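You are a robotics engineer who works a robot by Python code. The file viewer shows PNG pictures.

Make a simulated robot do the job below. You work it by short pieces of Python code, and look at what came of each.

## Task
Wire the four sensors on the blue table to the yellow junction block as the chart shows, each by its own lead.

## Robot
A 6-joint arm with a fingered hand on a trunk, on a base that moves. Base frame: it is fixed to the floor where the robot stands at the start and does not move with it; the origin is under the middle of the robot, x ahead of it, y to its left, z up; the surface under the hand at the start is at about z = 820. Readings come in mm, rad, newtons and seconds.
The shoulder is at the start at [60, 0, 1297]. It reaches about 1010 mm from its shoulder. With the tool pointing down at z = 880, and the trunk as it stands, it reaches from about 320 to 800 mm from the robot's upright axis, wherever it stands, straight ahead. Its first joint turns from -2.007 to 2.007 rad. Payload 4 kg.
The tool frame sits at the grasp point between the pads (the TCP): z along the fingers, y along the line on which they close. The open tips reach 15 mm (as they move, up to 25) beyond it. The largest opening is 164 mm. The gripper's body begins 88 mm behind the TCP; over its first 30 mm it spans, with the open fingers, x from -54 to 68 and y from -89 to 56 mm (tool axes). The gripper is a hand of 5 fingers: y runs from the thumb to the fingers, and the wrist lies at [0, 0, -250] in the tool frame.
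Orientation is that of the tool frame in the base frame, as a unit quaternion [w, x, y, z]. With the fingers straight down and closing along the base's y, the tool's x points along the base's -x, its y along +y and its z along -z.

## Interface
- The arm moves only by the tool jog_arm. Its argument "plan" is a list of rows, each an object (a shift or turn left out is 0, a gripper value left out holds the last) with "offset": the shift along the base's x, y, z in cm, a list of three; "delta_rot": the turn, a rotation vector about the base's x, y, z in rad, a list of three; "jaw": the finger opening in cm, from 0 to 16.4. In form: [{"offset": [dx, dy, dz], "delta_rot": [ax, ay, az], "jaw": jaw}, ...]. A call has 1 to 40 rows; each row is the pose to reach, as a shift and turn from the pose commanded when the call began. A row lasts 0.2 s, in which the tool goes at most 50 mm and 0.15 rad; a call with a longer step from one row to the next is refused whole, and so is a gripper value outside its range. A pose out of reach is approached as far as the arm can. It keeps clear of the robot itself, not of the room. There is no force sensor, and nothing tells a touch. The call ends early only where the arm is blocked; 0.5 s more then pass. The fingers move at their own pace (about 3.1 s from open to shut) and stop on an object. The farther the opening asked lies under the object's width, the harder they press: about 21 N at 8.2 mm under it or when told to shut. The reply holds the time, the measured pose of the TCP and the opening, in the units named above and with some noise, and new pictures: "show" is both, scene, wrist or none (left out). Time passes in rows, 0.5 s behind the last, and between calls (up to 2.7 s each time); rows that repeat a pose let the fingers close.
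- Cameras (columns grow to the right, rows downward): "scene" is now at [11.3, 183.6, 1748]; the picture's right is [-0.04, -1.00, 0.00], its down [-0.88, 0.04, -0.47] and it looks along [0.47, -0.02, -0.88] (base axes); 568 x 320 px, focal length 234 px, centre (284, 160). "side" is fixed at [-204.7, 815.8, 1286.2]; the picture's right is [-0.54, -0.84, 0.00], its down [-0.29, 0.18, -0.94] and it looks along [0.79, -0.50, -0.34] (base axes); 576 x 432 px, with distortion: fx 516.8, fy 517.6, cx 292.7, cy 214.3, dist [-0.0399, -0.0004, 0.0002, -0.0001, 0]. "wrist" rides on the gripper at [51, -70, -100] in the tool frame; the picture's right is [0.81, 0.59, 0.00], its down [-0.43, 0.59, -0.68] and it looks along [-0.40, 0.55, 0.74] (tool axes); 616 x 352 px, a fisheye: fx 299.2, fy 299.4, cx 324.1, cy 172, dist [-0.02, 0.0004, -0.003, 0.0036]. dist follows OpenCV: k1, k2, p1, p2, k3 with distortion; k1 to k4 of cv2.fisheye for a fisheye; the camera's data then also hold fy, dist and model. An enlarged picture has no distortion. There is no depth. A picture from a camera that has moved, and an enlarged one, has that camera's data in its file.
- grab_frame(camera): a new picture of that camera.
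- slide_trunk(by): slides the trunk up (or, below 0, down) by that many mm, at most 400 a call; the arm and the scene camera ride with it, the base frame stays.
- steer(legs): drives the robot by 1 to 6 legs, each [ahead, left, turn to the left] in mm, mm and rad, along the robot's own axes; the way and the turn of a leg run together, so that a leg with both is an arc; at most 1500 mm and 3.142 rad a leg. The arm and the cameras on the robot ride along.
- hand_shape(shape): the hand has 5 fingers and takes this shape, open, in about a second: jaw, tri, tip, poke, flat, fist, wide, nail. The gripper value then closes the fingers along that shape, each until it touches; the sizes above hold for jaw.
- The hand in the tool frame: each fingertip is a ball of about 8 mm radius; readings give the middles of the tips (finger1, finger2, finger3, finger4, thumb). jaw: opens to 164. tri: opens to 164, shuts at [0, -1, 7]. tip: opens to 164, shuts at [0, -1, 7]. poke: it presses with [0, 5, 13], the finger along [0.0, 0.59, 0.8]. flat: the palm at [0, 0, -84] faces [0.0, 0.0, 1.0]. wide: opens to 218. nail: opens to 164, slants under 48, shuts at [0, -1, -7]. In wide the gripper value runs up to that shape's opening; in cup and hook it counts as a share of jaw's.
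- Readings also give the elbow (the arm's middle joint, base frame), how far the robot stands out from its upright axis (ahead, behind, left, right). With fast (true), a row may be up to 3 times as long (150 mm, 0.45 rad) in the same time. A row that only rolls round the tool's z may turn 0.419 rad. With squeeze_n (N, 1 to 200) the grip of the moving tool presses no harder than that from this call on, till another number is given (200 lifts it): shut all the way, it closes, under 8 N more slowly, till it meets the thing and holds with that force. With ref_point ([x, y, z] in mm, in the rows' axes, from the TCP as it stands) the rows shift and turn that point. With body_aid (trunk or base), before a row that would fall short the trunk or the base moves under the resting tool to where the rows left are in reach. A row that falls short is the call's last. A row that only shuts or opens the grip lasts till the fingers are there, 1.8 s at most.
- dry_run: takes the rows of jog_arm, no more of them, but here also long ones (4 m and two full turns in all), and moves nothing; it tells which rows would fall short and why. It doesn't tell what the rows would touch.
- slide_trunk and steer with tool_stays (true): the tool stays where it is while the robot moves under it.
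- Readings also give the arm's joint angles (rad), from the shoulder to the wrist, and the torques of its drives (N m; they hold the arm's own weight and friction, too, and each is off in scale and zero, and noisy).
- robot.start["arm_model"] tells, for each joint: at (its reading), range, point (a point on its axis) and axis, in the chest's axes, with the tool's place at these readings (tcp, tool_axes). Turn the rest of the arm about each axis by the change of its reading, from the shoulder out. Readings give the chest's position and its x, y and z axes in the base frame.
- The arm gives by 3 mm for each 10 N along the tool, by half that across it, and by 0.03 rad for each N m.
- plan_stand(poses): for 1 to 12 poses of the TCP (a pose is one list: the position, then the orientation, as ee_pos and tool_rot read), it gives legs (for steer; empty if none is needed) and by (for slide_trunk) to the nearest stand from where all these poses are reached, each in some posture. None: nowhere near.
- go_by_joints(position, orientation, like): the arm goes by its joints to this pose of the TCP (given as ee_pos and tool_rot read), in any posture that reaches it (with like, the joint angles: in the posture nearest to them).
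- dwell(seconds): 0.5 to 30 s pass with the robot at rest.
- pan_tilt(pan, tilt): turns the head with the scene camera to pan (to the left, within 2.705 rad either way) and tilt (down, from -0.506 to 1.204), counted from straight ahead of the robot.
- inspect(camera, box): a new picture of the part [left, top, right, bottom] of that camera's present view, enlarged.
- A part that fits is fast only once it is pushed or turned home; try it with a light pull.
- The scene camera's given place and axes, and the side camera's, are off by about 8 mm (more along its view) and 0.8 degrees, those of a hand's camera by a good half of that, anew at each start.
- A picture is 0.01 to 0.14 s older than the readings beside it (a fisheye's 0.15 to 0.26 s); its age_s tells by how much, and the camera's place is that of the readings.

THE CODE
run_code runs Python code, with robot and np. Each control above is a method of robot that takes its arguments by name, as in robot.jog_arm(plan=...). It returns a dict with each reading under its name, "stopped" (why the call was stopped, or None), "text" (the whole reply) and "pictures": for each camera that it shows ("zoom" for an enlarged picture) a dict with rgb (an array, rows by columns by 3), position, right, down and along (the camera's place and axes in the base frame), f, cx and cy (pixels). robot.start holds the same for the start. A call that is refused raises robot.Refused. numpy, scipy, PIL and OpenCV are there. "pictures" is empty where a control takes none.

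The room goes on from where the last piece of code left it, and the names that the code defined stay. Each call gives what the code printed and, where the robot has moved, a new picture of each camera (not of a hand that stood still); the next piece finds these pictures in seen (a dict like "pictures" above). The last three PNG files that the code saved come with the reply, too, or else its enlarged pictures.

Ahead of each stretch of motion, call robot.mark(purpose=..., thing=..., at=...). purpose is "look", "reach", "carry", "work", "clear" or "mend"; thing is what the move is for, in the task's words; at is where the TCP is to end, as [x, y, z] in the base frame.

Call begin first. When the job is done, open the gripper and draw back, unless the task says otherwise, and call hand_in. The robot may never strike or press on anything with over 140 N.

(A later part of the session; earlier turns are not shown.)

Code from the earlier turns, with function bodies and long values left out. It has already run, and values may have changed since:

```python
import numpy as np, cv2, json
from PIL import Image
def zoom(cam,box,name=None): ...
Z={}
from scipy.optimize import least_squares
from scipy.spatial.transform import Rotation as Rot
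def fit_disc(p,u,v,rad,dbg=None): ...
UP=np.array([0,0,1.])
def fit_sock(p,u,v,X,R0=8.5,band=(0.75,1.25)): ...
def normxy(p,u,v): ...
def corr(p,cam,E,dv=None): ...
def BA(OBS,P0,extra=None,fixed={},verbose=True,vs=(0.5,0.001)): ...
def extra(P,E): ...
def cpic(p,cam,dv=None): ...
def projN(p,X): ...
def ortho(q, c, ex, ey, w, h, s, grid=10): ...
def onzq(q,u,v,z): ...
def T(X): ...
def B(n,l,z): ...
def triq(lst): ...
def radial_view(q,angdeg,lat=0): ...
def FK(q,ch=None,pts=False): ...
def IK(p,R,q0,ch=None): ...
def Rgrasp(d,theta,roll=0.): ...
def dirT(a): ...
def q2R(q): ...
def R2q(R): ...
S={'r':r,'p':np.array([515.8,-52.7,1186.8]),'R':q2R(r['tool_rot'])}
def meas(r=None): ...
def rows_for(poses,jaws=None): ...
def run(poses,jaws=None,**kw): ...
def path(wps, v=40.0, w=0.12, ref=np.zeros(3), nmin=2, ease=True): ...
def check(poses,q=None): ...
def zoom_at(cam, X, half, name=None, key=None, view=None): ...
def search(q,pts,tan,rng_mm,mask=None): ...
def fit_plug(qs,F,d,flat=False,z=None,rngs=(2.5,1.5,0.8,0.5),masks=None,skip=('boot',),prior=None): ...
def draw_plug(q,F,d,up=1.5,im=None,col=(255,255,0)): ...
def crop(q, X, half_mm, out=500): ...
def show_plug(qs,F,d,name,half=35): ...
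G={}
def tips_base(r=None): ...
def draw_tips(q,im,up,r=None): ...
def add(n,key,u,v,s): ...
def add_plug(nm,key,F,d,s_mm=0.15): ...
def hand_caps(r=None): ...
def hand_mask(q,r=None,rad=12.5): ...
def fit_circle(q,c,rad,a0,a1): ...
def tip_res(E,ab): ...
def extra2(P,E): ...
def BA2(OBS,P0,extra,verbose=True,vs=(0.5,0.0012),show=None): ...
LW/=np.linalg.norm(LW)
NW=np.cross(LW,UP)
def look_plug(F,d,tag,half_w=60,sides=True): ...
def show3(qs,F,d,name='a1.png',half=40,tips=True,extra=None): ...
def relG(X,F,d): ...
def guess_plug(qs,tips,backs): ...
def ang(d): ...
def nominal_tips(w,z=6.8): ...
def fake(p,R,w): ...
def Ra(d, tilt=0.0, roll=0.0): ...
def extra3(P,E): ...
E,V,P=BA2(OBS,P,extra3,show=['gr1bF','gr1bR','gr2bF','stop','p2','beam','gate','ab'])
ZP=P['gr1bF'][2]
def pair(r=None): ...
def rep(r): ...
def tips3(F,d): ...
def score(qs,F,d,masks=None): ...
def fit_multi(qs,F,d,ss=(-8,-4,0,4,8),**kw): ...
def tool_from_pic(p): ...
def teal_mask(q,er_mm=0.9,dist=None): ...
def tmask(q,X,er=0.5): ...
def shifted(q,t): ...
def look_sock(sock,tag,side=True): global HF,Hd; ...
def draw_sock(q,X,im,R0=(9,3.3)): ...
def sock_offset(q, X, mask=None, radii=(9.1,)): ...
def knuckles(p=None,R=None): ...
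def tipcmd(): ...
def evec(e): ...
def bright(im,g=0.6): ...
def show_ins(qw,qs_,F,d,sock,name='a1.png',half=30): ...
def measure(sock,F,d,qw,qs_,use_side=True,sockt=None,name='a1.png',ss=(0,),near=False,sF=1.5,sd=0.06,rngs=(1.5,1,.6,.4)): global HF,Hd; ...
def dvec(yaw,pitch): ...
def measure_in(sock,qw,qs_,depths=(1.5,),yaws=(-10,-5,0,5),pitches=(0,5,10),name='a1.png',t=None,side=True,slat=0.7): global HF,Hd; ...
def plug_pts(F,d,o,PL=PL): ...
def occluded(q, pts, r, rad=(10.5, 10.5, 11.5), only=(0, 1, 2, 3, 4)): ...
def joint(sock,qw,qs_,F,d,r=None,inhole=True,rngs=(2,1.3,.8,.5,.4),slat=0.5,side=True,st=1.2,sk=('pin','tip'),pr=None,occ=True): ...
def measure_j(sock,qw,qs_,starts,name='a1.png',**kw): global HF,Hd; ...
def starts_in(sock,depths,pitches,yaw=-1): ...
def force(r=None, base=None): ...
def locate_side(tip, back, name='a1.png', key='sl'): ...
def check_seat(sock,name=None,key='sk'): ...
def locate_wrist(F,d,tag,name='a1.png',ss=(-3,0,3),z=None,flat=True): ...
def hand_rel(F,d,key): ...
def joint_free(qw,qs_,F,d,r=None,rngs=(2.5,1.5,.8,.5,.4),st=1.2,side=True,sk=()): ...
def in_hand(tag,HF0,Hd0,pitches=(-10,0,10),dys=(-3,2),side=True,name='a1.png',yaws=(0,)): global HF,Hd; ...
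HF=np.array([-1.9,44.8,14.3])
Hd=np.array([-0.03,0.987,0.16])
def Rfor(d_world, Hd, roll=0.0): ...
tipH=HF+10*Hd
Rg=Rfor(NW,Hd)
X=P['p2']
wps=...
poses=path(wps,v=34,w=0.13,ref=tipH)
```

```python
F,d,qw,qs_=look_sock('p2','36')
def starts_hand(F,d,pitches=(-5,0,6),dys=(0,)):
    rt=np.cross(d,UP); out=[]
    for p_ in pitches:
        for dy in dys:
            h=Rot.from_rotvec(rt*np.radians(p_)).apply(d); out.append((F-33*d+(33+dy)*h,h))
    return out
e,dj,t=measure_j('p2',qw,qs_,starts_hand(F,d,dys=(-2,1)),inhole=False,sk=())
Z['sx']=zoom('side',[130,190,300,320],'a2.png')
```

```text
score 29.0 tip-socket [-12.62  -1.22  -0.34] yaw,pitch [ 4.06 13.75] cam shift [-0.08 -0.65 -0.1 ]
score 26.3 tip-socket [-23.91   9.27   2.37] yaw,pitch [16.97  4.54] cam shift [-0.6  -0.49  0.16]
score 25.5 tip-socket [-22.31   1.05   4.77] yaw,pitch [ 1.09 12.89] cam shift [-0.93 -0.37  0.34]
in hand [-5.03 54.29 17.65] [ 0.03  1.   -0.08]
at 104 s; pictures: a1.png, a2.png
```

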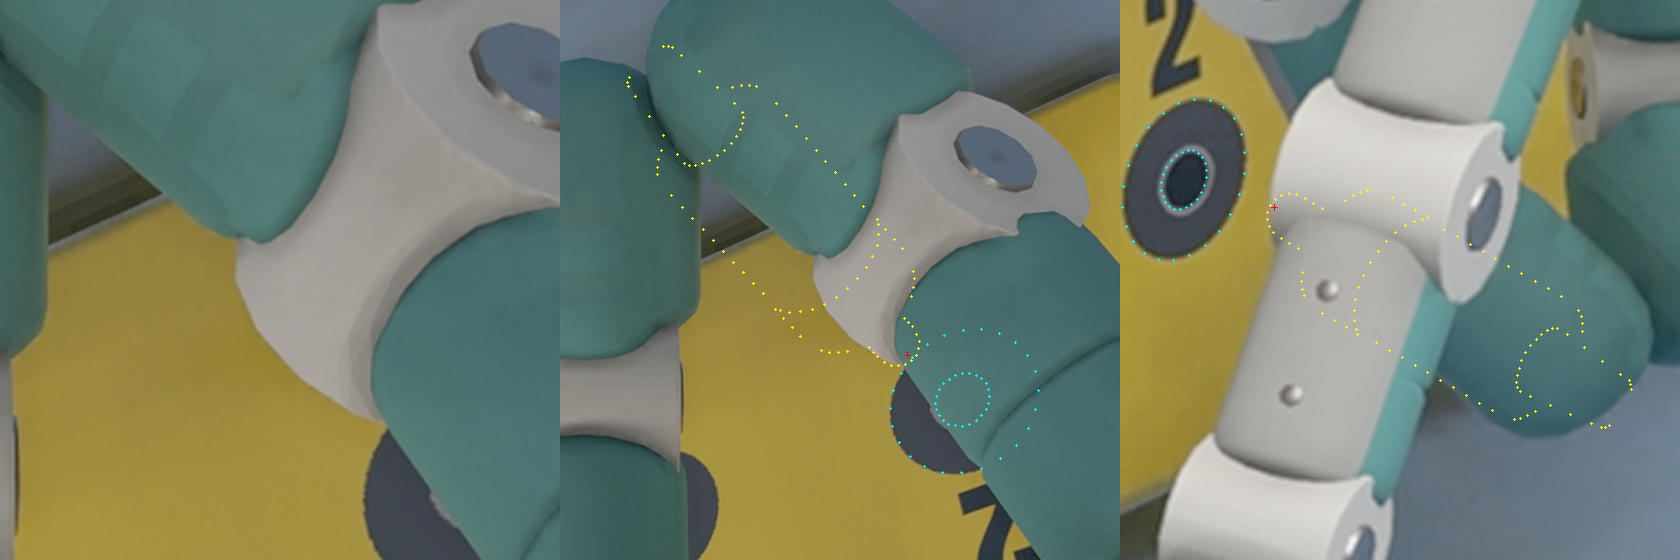

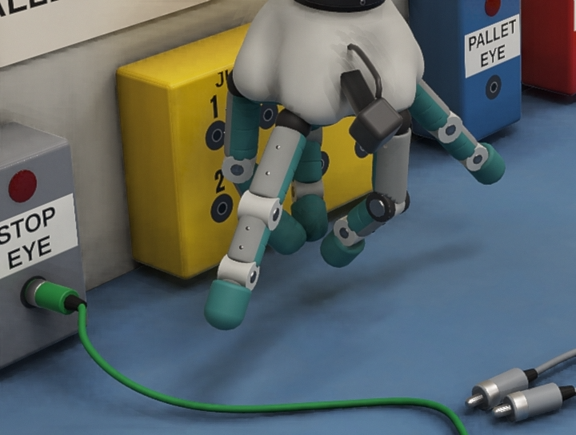

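```python
G['gr2']=locate_side((260,402),(264,377),name='a2.png')
F,d=G['gr2']; R=Ra(d,0.); ref=np.array([0,22.6,6.8]); X=S['p']+S['R']@ref
robot.mark(purpose='mend',thing='second green plug',at=(F-45*d+10*UP).tolist())
wps=[(X-50*NW+35*UP+15*LW,Ra(dirT(15),np.radians(6))),(B(-240,190,915),Ra(dirT(85),np.radians(2))),(F-24*d+42*UP,R)]
poses=path(wps,v=38,w=0.135,ref=ref); check(poses)
r=run(poses,[4.0]*len(poses))
```

```text
score 57 [-351.46  278.78  827.47] [126.33   0.  ]
21 rows; q min [-1.1   0.62  0.    1.25 -0.04  0.87 -1.47] max [-0.69  0.85  0.    1.62  0.04  0.96  0.27] step [0.03 0.05 0.   0.05 0.02 0.02 0.11]
t 109.2 stopped None tcp(T) [-324.46  242.6   876.6 ] err [-0.61  1.36  0.33] rot err mrad [-5.42  1.6  -1.57] w 42.5
  q [-1.1   0.65  0.    1.61  0.    0.88 -1.47] tq [  1.7  -19.67   0.03  -9.15  -0.06   0.04  -0.11] chest z 1098.1
  tips f2,f3,th [[16.3, 22.9, 6.1], [-17.1, 23.5, 6.3], [-0.5, -28.2, 6.1]]
at 109 s; pictures: scene, wrist, side, a2.png
```

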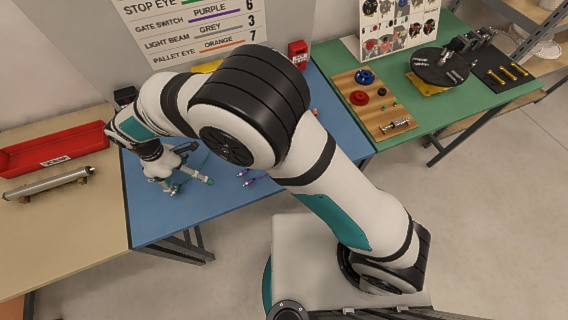

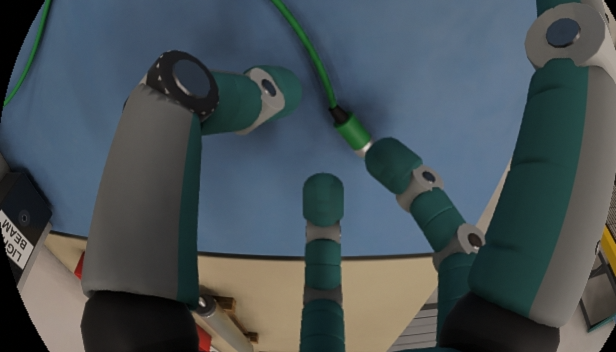

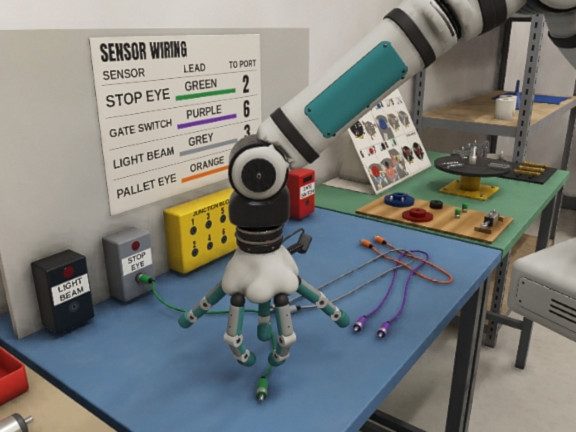

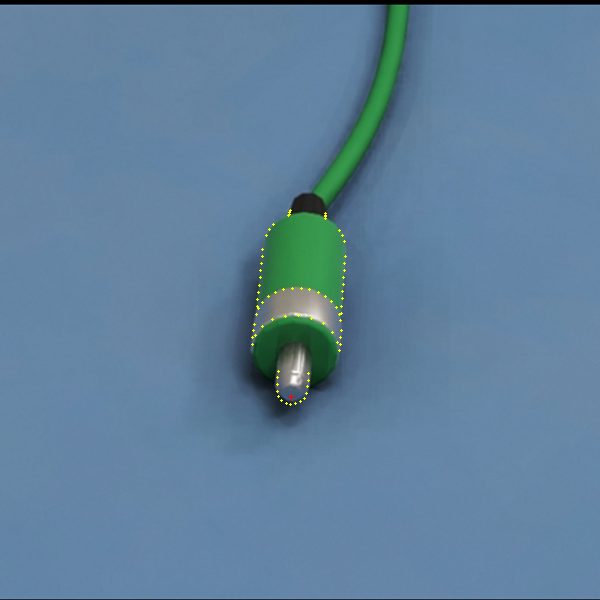

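```python
def locate2(F,d,tag,name='a1.png',ss=(-3,0,3)):
    # plug on the table: side view gives its place; the wrist view gives the hand's offset from its reading
    Fw,dw=locate_wrist(F,d,tag,name,ss)
    zoom_at('side',F-14*d,48,None,'s'+tag); qs_=cpic(Z['s'+tag],'side')
    Fs,ds=fit_multi([qs_],Fw,dw,ss=(-3,0,3),flat=True,z=ZP,skip=(),masks=[tmask(qs_,F)]); print('side ',T(Fs),ang(ds),'rel wrist',relG(Fs,Fw,dw),'score',round(score([qs_],Fs,ds)))
    qw=cpic(Z['w'+tag],'wrist'); Ff,df=fit_plug([qw],Fw,dw,rngs=(1,.6,.4),masks=[tmask(qw,F)],skip=(),flat=True); print('free depth',relG(Ff,Fw,dw))
    pt,Rt=tool_from_pic(Z['w'+tag]); print('picture pose - reading',np.array([NW,LW,UP])@(pt-meas()[0]),' - command',np.array([NW,LW,UP])@(pt-S['p']))
    return Fw,dw,Fs,ds
Fw,dw,Fs,ds=locate2(*G['gr2'],'37')
```

```text
wrist [-349.24  279.54  827.46] [126.87  -0.1 ] shift [-0.7   2.24 -0.  ] score 63
side  [-351.46  278.77  827.47] [126.34   0.03] rel wrist [ 0.71 -2.24  0.01] score 61
free depth [ 0.17  0.08 -0.28]
picture pose - reading [ 1.74 -1.45  0.88]  - command [ 1.13 -0.08  1.22]
at 109 s; pictures: a1.png
```

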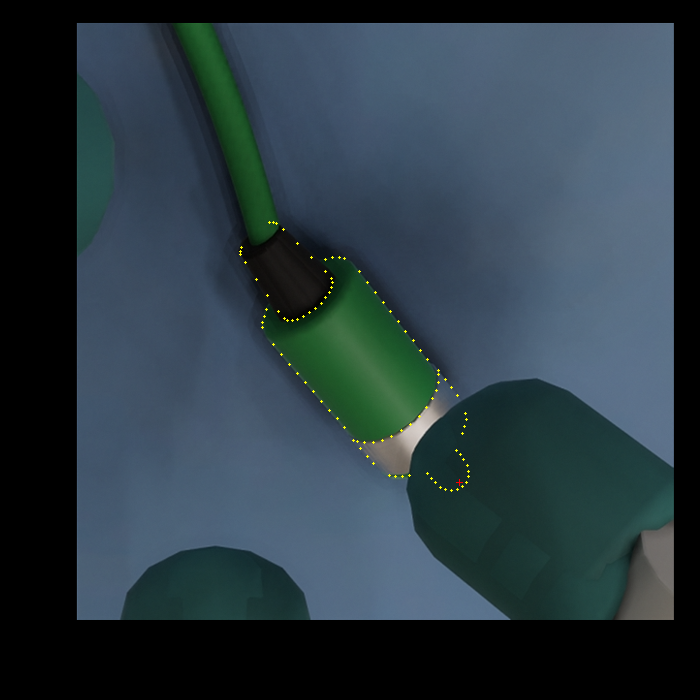

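```python
def to_cmd(F,d,key):
    pt,Rt=tool_from_pic(Z[key]); Fc=S['p']+S['R']@(Rt.T@(F-pt)); dc=d.copy(); dc[2]=0; return Fc,dc/np.linalg.norm(dc)
def descend(Fc,dc,s=-22.3,h=1.2,tilt=0.):
    R=Ra(dc,np.radians(tilt)); ref=pair().copy(); ref[0]=0; ref[2]=6.7
    X=Fc+s*dc+h*UP
    poses=path([(X+14*UP,R),(X,R)],v=12,ref=ref); return run(poses)
Fc,dc=to_cmd(Fw,dw,'w37'); print(T(Fc)); r=descend(Fc,dc)
```

```text
[-350.27  279.68  826.23]
t 110.7 stopped None tcp(T) [-322.35  243.09  835.3 ] err [ 0.62 -0.2   1.17] rot err mrad [-2.9   5.26 -2.8 ] w 42.5
  q [-1.1   0.72  0.    1.61  0.01  0.81 -1.48] tq [  2.71 -19.31   0.69  -7.63  -0.17  -0.13  -0.15] chest z 1098.2
  tips f2,f3,th [[16.3, 22.9, 6.1], [-16.2, 22.7, 6.6], [-0.5, -28.2, 6.1]]
at 111 s; pictures: scene, wrist, side
```

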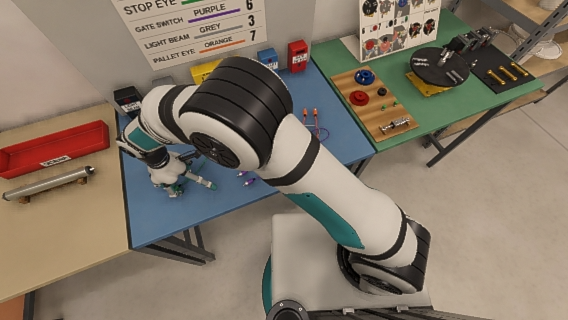

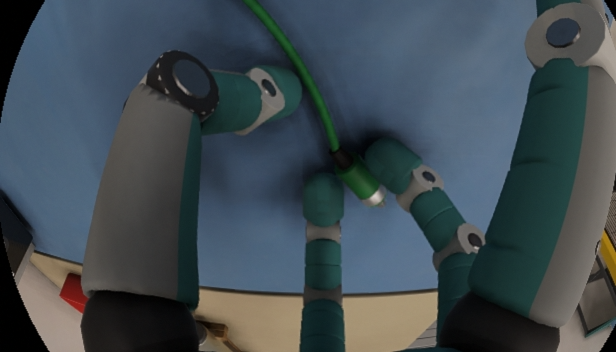

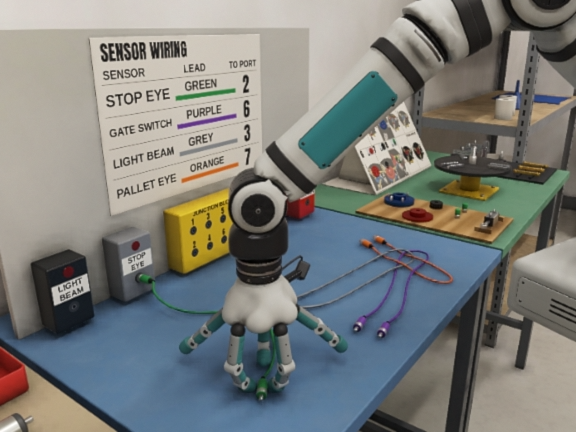

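```python
def at_plug(F,d,tag,ss=(-3,0,3)):
    zoom_at('wrist',F-18*d,60,None,'w'+tag,'w'+tag); q=cpic(Z['w'+tag],'wrist'); S['r'+tag]=S['r']; m=tmask(q,F)
    Fw,dw=fit_multi([q],F,d,ss=ss,flat=True,z=ZP,masks=[m],skip=())
    Ff,df=fit_plug([q],Fw,dw,rngs=(1,.6,.4),masks=[m],skip=(),flat=True); print('score',round(score([q],Ff,df)),'free depth',relG(Ff,Fw,dw))
    c=crop(q,Ff-18*df,40,640); c['rgb']=bright(c['rgb'],0.7); Image.fromarray(draw_plug(c,Ff,df,1)).save('a1.png')
    Fm=(Fw+Ff)/2; hf,hd=hand_rel(Fm,dw,'w'+tag); return Fm,dw,hf,hd
F,d,hf,hd=at_plug(Fw,dw,'38')
```

```text
score 63 free depth [ 0.18  0.07 -0.16]
tips rel plug (s,right,up) [[-21.2, -16.6, 1.4], [-21.0, 15.8, 0.8], [-72.1, 0.8, 0.5]] in hand [-0.64 43.87  7.81] [-0.01  1.    0.02]
at 111 s; pictures: a1.png
```

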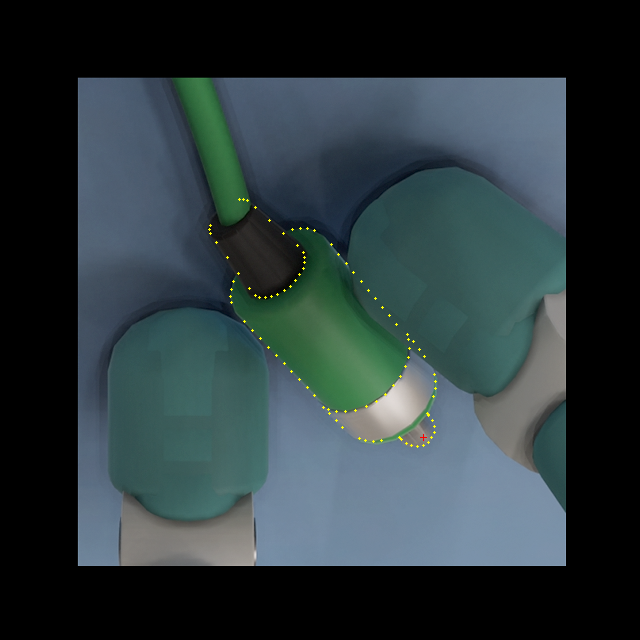

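```python
def pinch_lift(dc,ds=0.,dl=0.,dz=0.,w=2.2,h=40,hold=6):
    p1=S['p']+ds*dc+dl*np.cross(dc,UP)+dz*UP; R=S['R']
    poses=[(p1,R)]*(1+hold)+[(p1+a*h*UP,R) for a in (0.07,0.22,0.45,0.7,0.9,1)]
    return run(poses,[None]+[w]*hold+[None]*6)
robot.mark(purpose='carry',thing='second green plug to port 2',at=(P['p2']-60*NW).tolist())
r=pinch_lift(dc,ds=-1.0,dl=0.3)
```

```text
t 114.0 stopped None tcp(T) [-321.04  242.59  874.3 ] err [ 1.09 -0.07  0.17] rot err mrad [-3.68  2.54 -5.52] w 21.3
  q [-1.1   0.66  0.    1.6   0.    0.88 -1.48] tq [  1.65 -19.53   0.27  -9.21  -0.14  -0.1   -0.07] chest z 1098.1
  tips f2,f3,th [[12.2, 15.7, 7.3], [-11.6, 15.7, 6.1], [-0.2, -18.9, 7.0]]
at 114 s; pictures: scene, wrist, side
```

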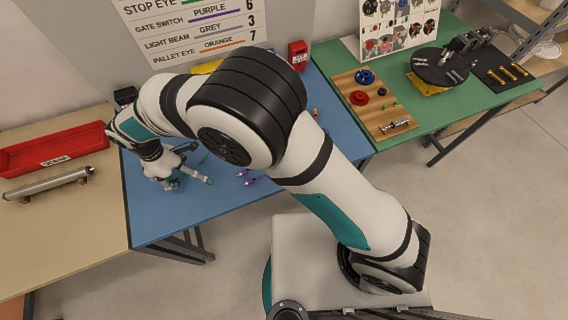

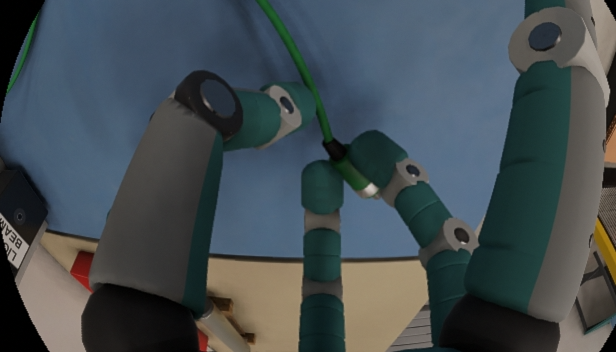

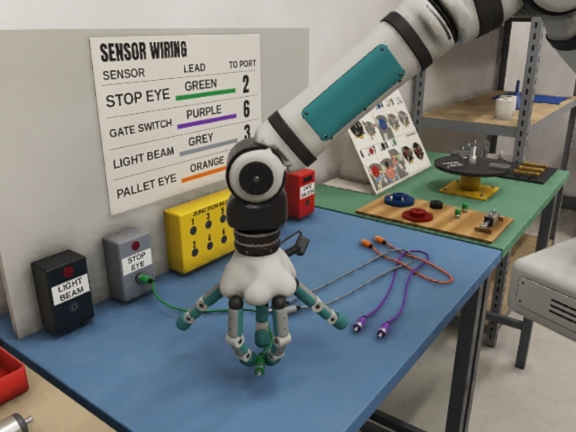

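```python
in_hand('39',np.array([-0.5,38.5,8.0]),np.array([0,1.,0]),pitches=(-4,3),dys=(-2,2))
```

```text
score 69.7 in hand [-2.75 38.61 11.09] [-0.06  1.    0.04] shift [-0.15 -2.29  6.17]
score 68.7 in hand [-2.75 38.57 11.02] [-0.06  1.    0.04] shift [ 2.09 -3.42  0.97]
score 56.6 in hand [ 0.68 34.32  4.5 ] [-0.05  1.    0.07] shift [  1.77   1.73 -11.85]
at 114 s; pictures: a1.png
```

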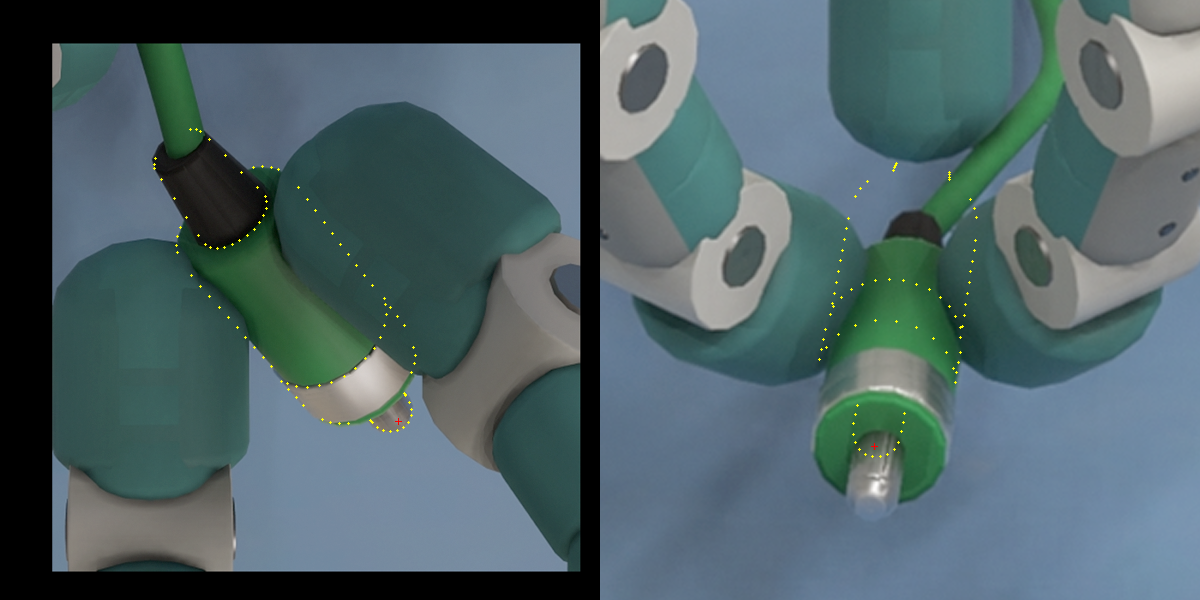

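```python
tipH=HF+10*Hd; Rg=Rfor(dvec(0,4),Hd); X=P['p2']
wps=[(B(-300,285,895),Ra(dirT(95),np.radians(1))),(B(-175,215,915),Ra(dirT(42),np.radians(3))),(B(-68,92,892),Ra(dirT(7),np.radians(6))),(X-30*NW+4*UP,Rg),(X-15*NW,Rg)]
poses=path(wps,v=30,w=0.12,ref=tipH); check(poses)
r=run(poses); print(knuckles())
```

```text
26 rows; q min [-1.1   0.63  0.    1.05 -0.04  0.88 -1.43] max [-0.67  0.98  0.    1.61  0.02  1.01  0.28] step [0.03 0.04 0.   0.07 0.01 0.03 0.1 ]
t 120.2 stopped None tcp(T) [-65.55  61.47 870.9 ] err [-0.8  -1.58 -1.06] rot err mrad [-3.53  3.78 -1.68] w 22.1
  q [-0.67  0.97  0.    1.06 -0.04  1.01  0.27] tq [  0.7  -24.17   0.61  -9.96  -0.17  -0.26   0.  ] chest z 1099.1
  tips f2,f3,th [[12.2, 14.3, 6.8], [-12.1, 15.1, 6.5], [-0.2, -18.9, 7.0]]
[-18.3  -27.91 -39.63]
at 120 s; pictures: scene, wrist, side
```

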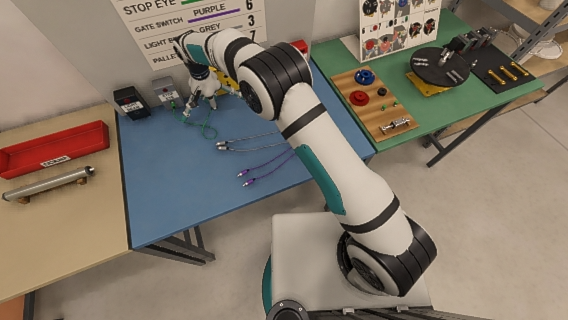

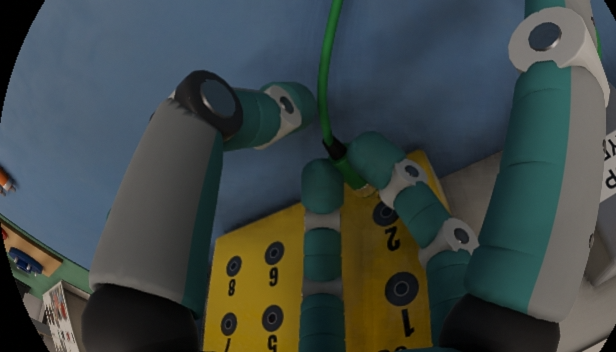

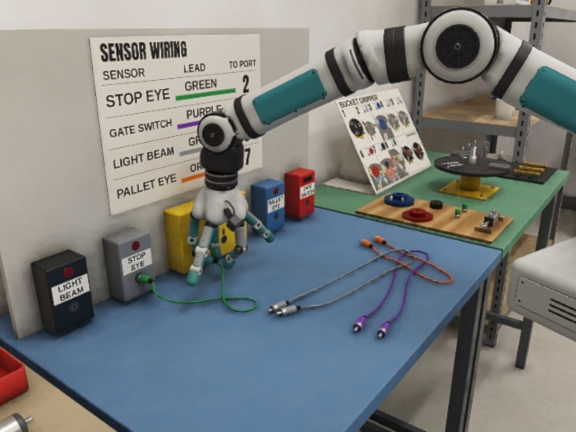

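```python
F,d,qw,qs_=look_sock('p2','40')
e,dj,t=measure_j('p2',qw,qs_,starts_hand(F,d,pitches=(-3,3),dys=(-1.5,1)),inhole=False,sk=())
```

```text
score 93.2 tip-socket [-14.79   0.02  -2.03] yaw,pitch [0.45 2.97] cam shift [ 1.43  1.28 -1.53]
score 93.0 tip-socket [-14.78   0.05  -2.01] yaw,pitch [0.48 2.99] cam shift [ 1.58  1.22 -1.63]
score 92.8 tip-socket [-14.77   0.04  -2.01] yaw,pitch [0.44 2.96] cam shift [ 1.67  1.2  -1.68]
in hand [-1.66 38.4  10.69] [-0.05  1.    0.05]
at 120 s; pictures: a1.png
```

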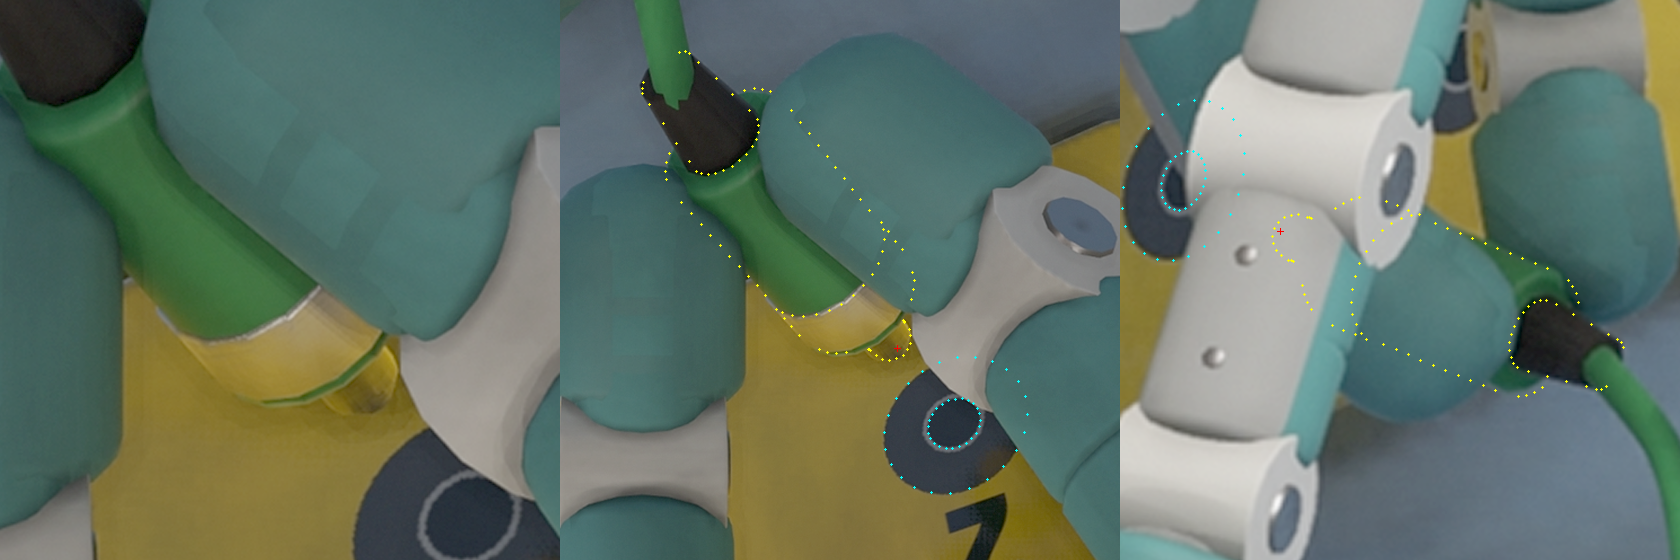

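```python
robot.mark(purpose='work',thing='second green plug into port 2',at=(P['p2']-35*NW).tolist())
def tilt_by(R,deg): return Rot.from_rotvec(-LW*np.radians(deg)).as_matrix()@R
def tilt_now(R=None):
    R=S['R'] if R is None else R; return np.degrees(np.arctan2(R[:,2]@NW,-R[2,2]))
tipH=HF+10*Hd; Rg=tilt_by(S['R'],3); print(tilt_now(),tilt_now(Rg))
X=tipcmd()-evec(e)-1.5*NW
poses=path([(X,Rg)],v=6,ref=tipH); print('knuckles then',knuckles(*poses[-1]))
r=run(poses)
```

```text
6.0961370797882575 9.096137079788257
knuckles then [ -6.94 -14.74 -25.51]
t 121.4 stopped None tcp(T) [-49.92  62.05 870.1 ] err [ 1.78 -0.98 -1.31] rot err mrad [-2.18  1.97 -6.7 ] w 22.0
  q [-0.67  0.98  0.    1.06 -0.06  0.96  0.29] tq [  0.81 -25.     0.18 -10.03  -0.13  -0.3   -0.09] chest z 1099.0
  tips f2,f3,th [[10.4, 14.6, 7.6], [-10.9, 16.3, 6.9], [-0.2, -18.9, 7.0]]
at 121 s; pictures: scene, wrist, side
```

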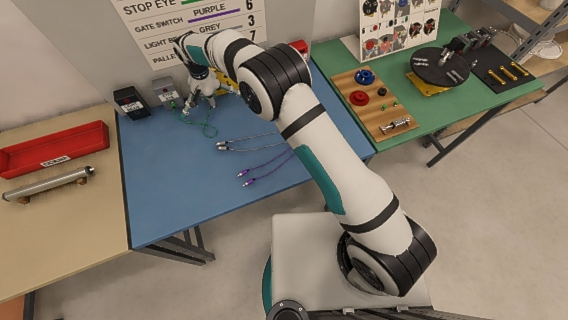

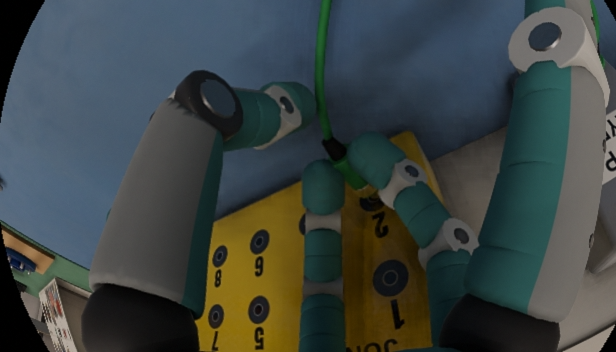

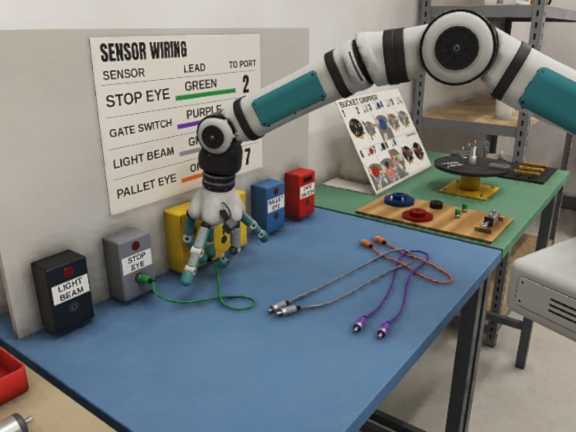

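```python
F,d,qw,qs_=look_sock('p2','41')
e,dj,t=measure_j('p2',qw,qs_,starts_hand(F,d,pitches=(0,),dys=(-1,1)),inhole=False); print(knuckles())
```

```text
score 69.3 tip-socket [1.18 1.74 0.73] yaw,pitch [2.87 8.29] cam shift [ 1.77 -0.22  0.86]
score 69.2 tip-socket [1.13 1.73 0.76] yaw,pitch [2.81 8.26] cam shift [ 1.76 -0.22  0.87]
in hand [-1.68 40.4  11.77] [-0.    1.    0.01]
[ -4.94 -12.26 -22.63]
at 121 s; pictures: a1.png
```

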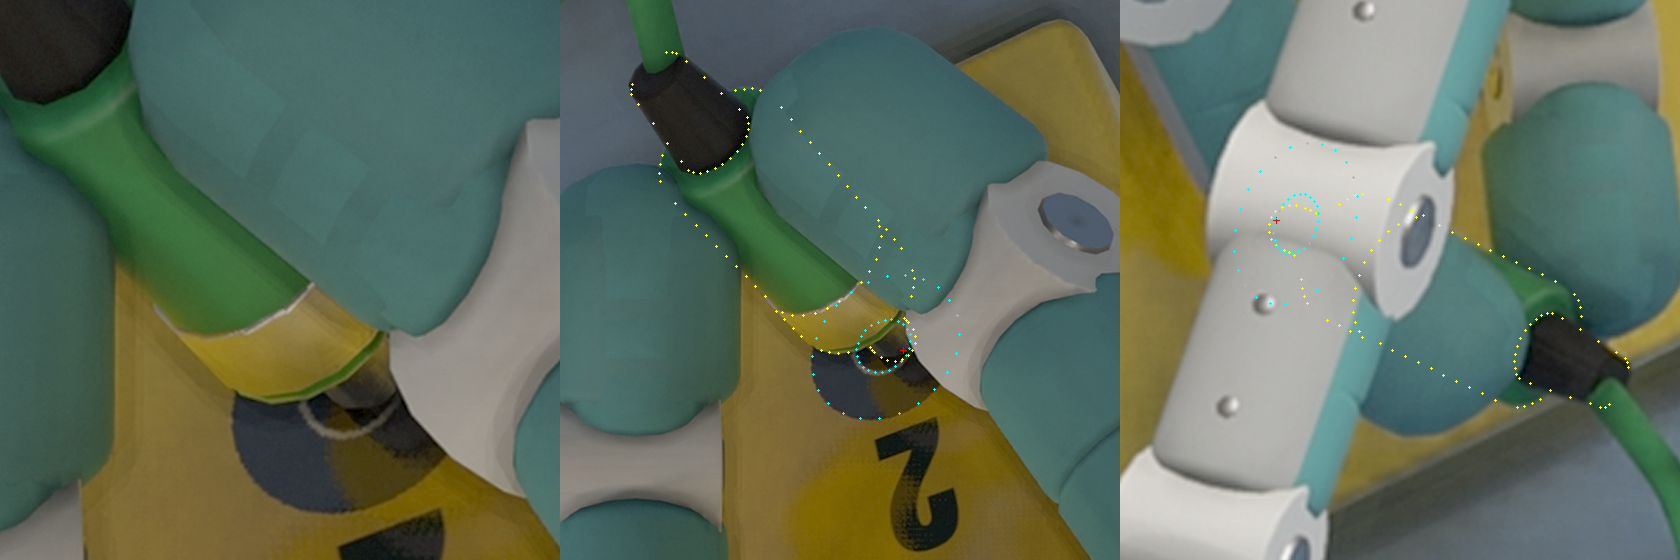

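```python
def knuckles_pic(key,t):
    pt,Rt=tool_from_pic(Z[key]); return knuckles(pt+t,Rt)
print(knuckles_pic('w41',t))
tipH=HF+10*Hd; Rg=Rot.from_rotvec(-UP*np.radians(1.5)).as_matrix()@S['R']
X=tipcmd()
poses=[(X+a-Rg@tipH,Rg) for a in (-2.0*LW-0.3*UP-0.5*NW,-1.9*LW-0.5*UP+1.2*NW,-1.8*LW-0.5*UP+3.0*NW)]
r=run(poses)
```

```text
[ -5.64 -12.92 -23.27]
t 122.1 stopped None tcp(T) [-49.53  61.69 869.7 ] err [-0.81 -0.9  -1.21] rot err mrad [-2.83  3.37  6.68] w 21.4
  q [-0.67  0.98  0.    1.04 -0.06  0.97  0.3 ] tq [  2.22 -24.53  -0.54 -11.28  -0.11  -0.68  -0.06] chest z 1099.0
  tips f2,f3,th [[11.3, 15.3, 5.9], [-10.9, 14.8, 7.3], [-0.2, -18.9, 7.0]]
at 122 s; pictures: scene, wrist, side
```

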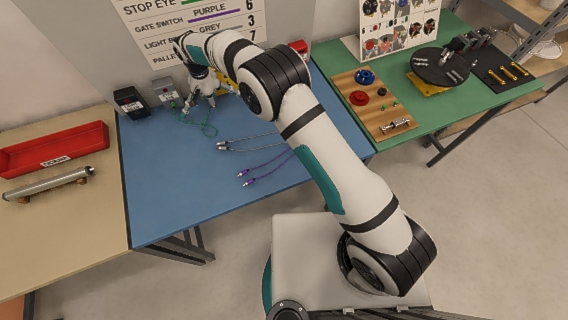

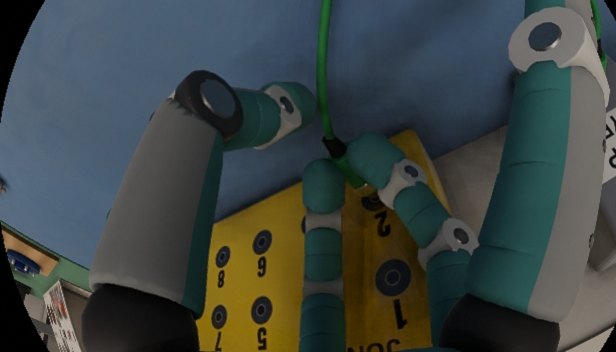

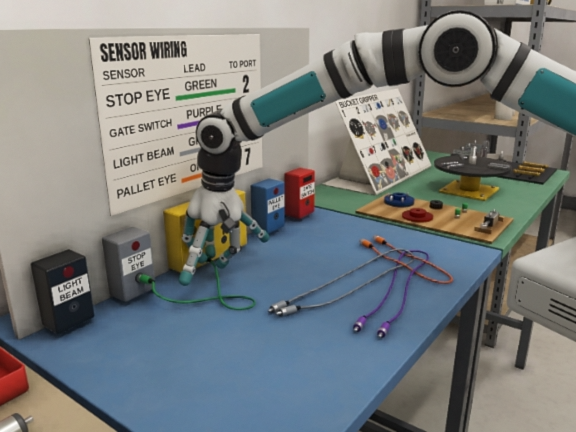

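```python
F,d,qw,qs_=look_sock('p2','42')
e,dj,t=measure_j('p2',qw,qs_,starts_hand(F,d,pitches=(0,),dys=(-2,0.5)),inhole=False); print(knuckles_pic('w42',t))
```

```text
score 70.8 tip-socket [ 2.19 -0.04 -0.09] yaw,pitch [0.9 8.4] cam shift [ 2.68 -1.93 -3.55]
score 70.5 tip-socket [ 2.15 -0.04 -0.1 ] yaw,pitch [0.87 8.36] cam shift [ 2.62 -1.91 -3.51]
in hand [-0.52 38.14  9.91] [-0.02  1.    0.01]
[ -3.8  -11.23 -21.31]
at 122 s; pictures: a1.png
```

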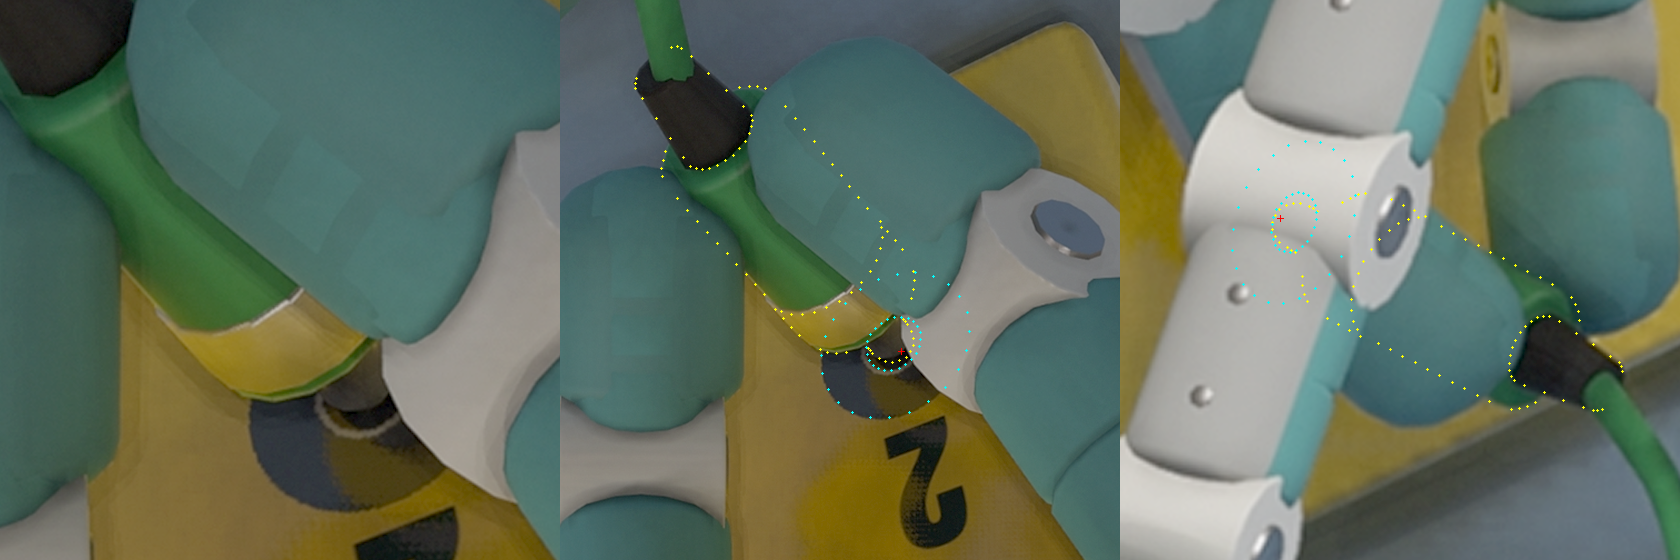

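```python
import inspect as _i
print(S['p'],S['R']); print(S['r']['text'])
print(HF,Hd)
print({k:np.round(T(v),1) for k,v in P.items()})
```

```text
[643.04 449.83 870.91] [[-0.38  0.91  0.15]
 [ 0.92  0.38  0.05]
 [-0.01  0.16 -0.99]]
time_s: 122.1
ee_pos: [642.6, 448.7, 869.7]
tool_rot: [0.046, 0.55, 0.831, 0.062]
width: 21.4
shape: tri
fingertips: [[111.6, -37.1, -9.9], [11.3, 15.3, 5.9], [-10.9, 14.8, 7.3], [-112.2, -37.2, -10.6], [-0.2, -18.9, 7.0]]
joint angles: [-0.672, 0.984, 0.0, 1.038, -0.059, 0.97, 0.304]
joint torques: [2.22, -24.53, -0.54, -11.28, -0.11, -0.68, -0.06]
elbow: [308.5, 193.4, 1260.2]
joints allow a turn about the tool's z of: [2.618, -3.316]
trunk travel left (down, up): [-625.0, 365.0]
robot x, y, heading: [2.8, -0.7, -0.0]
stands out: [699.0, 308.0, 552.0, 308.0]
chest position: [1.7, 2.8, 1099.0]
chest axes: [[1.0, 0.0001, -0.0017], [-0.0001, 1.0, -0.0025], [0.0017, 0.0025, 1.0]]
head pan, tilt: [-0.044, 1.079]
[-0.52 38.14  9.91] [-0.02  1.    0.01]
{'beam': array([  0. , 330.2, 865.7]), 'gate': array([  -0.5, -331.2,  865.7]), 'gr1F': array([-320.5,  228.1,  827.5]), 'gr1R': array([-316.7,  200.4,  827.5]), 'gr1bF': array([-319.3,  238.6,  827.5]), 'gr1bR': array([-319. ,  210.5,  827.4]), 'gr2F': array([-360. ,  222.2,  827.5]), 'gr2R': array([-356.4,  194.4,  827.5]), 'gr2bF': array([-364.8,  225.7,  827.5]), 'gr2bR': array([-361.1,  197.9,  827.4]), 'gy1back': array([-229.9,   56.7,  828.4]), 'gy2back': array([-270.4,   64.9,  828.5]), 'or1tip': array([-193.1, -267.8,  827.5]), 'or2tip': array([-206.3, -305.6,  827.6]), 'p1': array([ -0.1,  62.5, 912.8]), 'p2': array([ -0.1,  62.5, 865.7]), 'p3': array([ -0.1,  20.5, 912.8]), 'p4': array([ -0.2,  20.5, 865.8]), 'p5': array([ -0.2, -21.7, 912.8]), 'p6': array([ -0.2, -21.7, 865.7]), 'p7':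 array([ -0.2, -63.8, 912.8]), 'p8': array([ -0.2, -63.8, 865.7]), 'pallet': array([  -0.4, -200.9,  865.7]), 'pu1tip': array([-372.3,   66.5,  827.4]), 'pu2tip': array([-412. ,   58.9,  827.4]), 'stop': array([ -0.1, 200. , 865.7]), 'ab': array([-807.2, -130.8,    0. ])}
at 122 s; pictures: none, as the robot has not moved
```

```python
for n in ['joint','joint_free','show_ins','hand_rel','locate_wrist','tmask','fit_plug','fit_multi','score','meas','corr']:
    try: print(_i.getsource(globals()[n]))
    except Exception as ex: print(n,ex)
F,d,qw,qs_=look_sock('p2','43')
e,dj,t=measure_j('p2',qw,qs_,starts_in('p2',(2,4),(0,8)))
print(knuckles_pic('w43',t),tilt_now())
```

```text
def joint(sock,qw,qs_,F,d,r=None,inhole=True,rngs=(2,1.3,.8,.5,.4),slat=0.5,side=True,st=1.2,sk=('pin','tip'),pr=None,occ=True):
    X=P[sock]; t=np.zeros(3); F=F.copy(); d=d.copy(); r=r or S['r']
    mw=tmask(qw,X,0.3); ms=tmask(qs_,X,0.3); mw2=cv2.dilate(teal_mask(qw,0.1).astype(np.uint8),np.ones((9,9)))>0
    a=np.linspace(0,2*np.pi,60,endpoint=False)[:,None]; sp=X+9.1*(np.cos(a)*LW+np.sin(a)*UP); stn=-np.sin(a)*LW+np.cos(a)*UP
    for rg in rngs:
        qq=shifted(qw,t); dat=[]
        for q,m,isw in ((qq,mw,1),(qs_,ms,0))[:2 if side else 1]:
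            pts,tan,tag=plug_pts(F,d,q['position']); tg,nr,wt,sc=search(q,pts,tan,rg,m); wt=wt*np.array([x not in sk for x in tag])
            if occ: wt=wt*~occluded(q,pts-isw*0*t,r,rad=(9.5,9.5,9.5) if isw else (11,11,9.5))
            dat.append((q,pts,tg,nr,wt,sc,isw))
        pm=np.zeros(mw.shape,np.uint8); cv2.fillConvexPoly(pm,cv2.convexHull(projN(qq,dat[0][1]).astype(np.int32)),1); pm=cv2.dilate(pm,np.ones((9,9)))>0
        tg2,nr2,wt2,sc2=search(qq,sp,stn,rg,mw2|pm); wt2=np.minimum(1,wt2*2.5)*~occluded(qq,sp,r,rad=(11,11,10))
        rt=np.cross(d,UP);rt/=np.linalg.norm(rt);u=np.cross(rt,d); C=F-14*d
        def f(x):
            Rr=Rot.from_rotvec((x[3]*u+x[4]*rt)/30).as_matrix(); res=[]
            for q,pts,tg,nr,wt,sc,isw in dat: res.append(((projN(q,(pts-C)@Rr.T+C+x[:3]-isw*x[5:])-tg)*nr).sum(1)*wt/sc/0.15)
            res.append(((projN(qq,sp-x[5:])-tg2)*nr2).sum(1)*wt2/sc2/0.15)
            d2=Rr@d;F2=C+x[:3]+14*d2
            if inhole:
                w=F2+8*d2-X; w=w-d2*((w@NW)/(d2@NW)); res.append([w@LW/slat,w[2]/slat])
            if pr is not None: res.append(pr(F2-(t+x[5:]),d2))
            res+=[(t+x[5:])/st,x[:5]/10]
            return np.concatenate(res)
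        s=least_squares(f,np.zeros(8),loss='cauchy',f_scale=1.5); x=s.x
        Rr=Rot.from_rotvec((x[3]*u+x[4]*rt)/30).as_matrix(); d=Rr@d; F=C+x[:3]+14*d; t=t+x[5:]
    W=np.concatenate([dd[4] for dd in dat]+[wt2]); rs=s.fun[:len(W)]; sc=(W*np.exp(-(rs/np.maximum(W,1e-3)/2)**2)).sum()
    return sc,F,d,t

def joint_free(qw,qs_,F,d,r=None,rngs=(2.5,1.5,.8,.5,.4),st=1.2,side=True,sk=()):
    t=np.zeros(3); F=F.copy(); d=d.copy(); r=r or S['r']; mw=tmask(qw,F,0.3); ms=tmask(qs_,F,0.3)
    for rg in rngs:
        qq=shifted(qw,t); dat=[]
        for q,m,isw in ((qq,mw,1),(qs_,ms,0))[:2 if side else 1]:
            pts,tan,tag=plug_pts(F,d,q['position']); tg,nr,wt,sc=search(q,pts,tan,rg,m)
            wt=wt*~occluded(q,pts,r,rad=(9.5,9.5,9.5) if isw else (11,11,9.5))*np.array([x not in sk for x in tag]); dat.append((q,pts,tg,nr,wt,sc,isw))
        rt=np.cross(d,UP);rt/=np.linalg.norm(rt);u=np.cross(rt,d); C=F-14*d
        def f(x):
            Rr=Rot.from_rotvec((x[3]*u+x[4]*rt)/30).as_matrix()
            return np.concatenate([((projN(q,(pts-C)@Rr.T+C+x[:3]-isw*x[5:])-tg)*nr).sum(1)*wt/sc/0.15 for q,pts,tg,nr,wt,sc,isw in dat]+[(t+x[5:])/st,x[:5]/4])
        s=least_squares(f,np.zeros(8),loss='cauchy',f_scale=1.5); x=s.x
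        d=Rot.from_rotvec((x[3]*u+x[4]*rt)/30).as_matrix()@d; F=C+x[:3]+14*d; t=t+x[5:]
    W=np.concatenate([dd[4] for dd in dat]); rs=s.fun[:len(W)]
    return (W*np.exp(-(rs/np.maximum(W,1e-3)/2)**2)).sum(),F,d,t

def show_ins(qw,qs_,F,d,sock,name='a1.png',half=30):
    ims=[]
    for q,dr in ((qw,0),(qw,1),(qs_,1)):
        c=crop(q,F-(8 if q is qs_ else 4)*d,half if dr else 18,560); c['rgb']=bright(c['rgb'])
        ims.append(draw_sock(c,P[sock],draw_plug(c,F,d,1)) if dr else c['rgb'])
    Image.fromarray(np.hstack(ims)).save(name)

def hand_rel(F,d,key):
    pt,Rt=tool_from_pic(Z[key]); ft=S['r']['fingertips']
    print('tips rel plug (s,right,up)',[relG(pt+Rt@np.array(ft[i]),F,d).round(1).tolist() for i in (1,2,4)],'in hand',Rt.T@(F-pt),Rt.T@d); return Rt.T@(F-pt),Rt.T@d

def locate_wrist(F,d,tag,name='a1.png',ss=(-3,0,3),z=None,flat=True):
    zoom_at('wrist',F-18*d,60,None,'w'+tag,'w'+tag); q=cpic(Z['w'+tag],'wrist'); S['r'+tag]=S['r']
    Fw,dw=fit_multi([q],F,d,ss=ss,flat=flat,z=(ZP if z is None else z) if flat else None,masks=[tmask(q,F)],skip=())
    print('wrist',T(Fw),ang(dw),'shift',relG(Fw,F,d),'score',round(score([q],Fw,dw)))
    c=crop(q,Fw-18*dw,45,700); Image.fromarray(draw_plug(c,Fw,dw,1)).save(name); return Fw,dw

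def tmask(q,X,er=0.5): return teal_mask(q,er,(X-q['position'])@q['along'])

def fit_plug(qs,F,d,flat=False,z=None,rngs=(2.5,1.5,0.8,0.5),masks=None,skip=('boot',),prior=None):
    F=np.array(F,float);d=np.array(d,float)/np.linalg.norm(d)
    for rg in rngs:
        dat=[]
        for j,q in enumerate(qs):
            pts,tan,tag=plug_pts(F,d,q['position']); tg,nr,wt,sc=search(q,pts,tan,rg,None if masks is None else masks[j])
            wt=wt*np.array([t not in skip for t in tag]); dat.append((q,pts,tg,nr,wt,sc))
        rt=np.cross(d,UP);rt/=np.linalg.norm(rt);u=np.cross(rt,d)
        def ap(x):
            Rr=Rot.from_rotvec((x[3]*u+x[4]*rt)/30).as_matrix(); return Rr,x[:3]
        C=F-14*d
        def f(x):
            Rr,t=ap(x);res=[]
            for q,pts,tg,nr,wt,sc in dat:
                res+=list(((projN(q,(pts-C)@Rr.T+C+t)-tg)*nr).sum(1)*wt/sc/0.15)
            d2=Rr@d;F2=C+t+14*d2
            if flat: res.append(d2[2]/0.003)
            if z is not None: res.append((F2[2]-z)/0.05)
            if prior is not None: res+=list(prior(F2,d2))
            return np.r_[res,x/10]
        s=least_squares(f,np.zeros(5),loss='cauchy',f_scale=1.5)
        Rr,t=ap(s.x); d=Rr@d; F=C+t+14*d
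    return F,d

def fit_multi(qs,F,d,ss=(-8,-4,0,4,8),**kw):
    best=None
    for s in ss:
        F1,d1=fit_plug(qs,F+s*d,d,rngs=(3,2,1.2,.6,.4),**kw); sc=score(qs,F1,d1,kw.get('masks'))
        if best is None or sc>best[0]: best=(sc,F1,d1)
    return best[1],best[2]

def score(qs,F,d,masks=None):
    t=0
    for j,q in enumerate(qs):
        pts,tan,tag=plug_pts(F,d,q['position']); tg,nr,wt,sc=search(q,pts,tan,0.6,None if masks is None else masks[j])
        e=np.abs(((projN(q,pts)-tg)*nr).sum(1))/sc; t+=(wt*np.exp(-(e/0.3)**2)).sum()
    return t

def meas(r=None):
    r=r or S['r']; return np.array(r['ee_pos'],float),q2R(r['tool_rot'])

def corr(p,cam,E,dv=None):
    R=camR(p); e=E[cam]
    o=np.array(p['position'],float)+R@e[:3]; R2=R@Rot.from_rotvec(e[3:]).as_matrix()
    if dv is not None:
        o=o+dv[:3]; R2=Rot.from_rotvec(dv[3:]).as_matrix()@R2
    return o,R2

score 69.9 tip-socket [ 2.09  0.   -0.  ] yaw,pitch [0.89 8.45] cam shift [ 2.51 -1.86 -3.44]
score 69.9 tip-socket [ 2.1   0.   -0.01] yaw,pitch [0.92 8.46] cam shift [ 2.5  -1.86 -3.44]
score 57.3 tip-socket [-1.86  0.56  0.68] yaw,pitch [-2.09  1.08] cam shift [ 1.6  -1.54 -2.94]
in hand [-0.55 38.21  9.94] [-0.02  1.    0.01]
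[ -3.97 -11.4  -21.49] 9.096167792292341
at 122 s; pictures: a1.png
```

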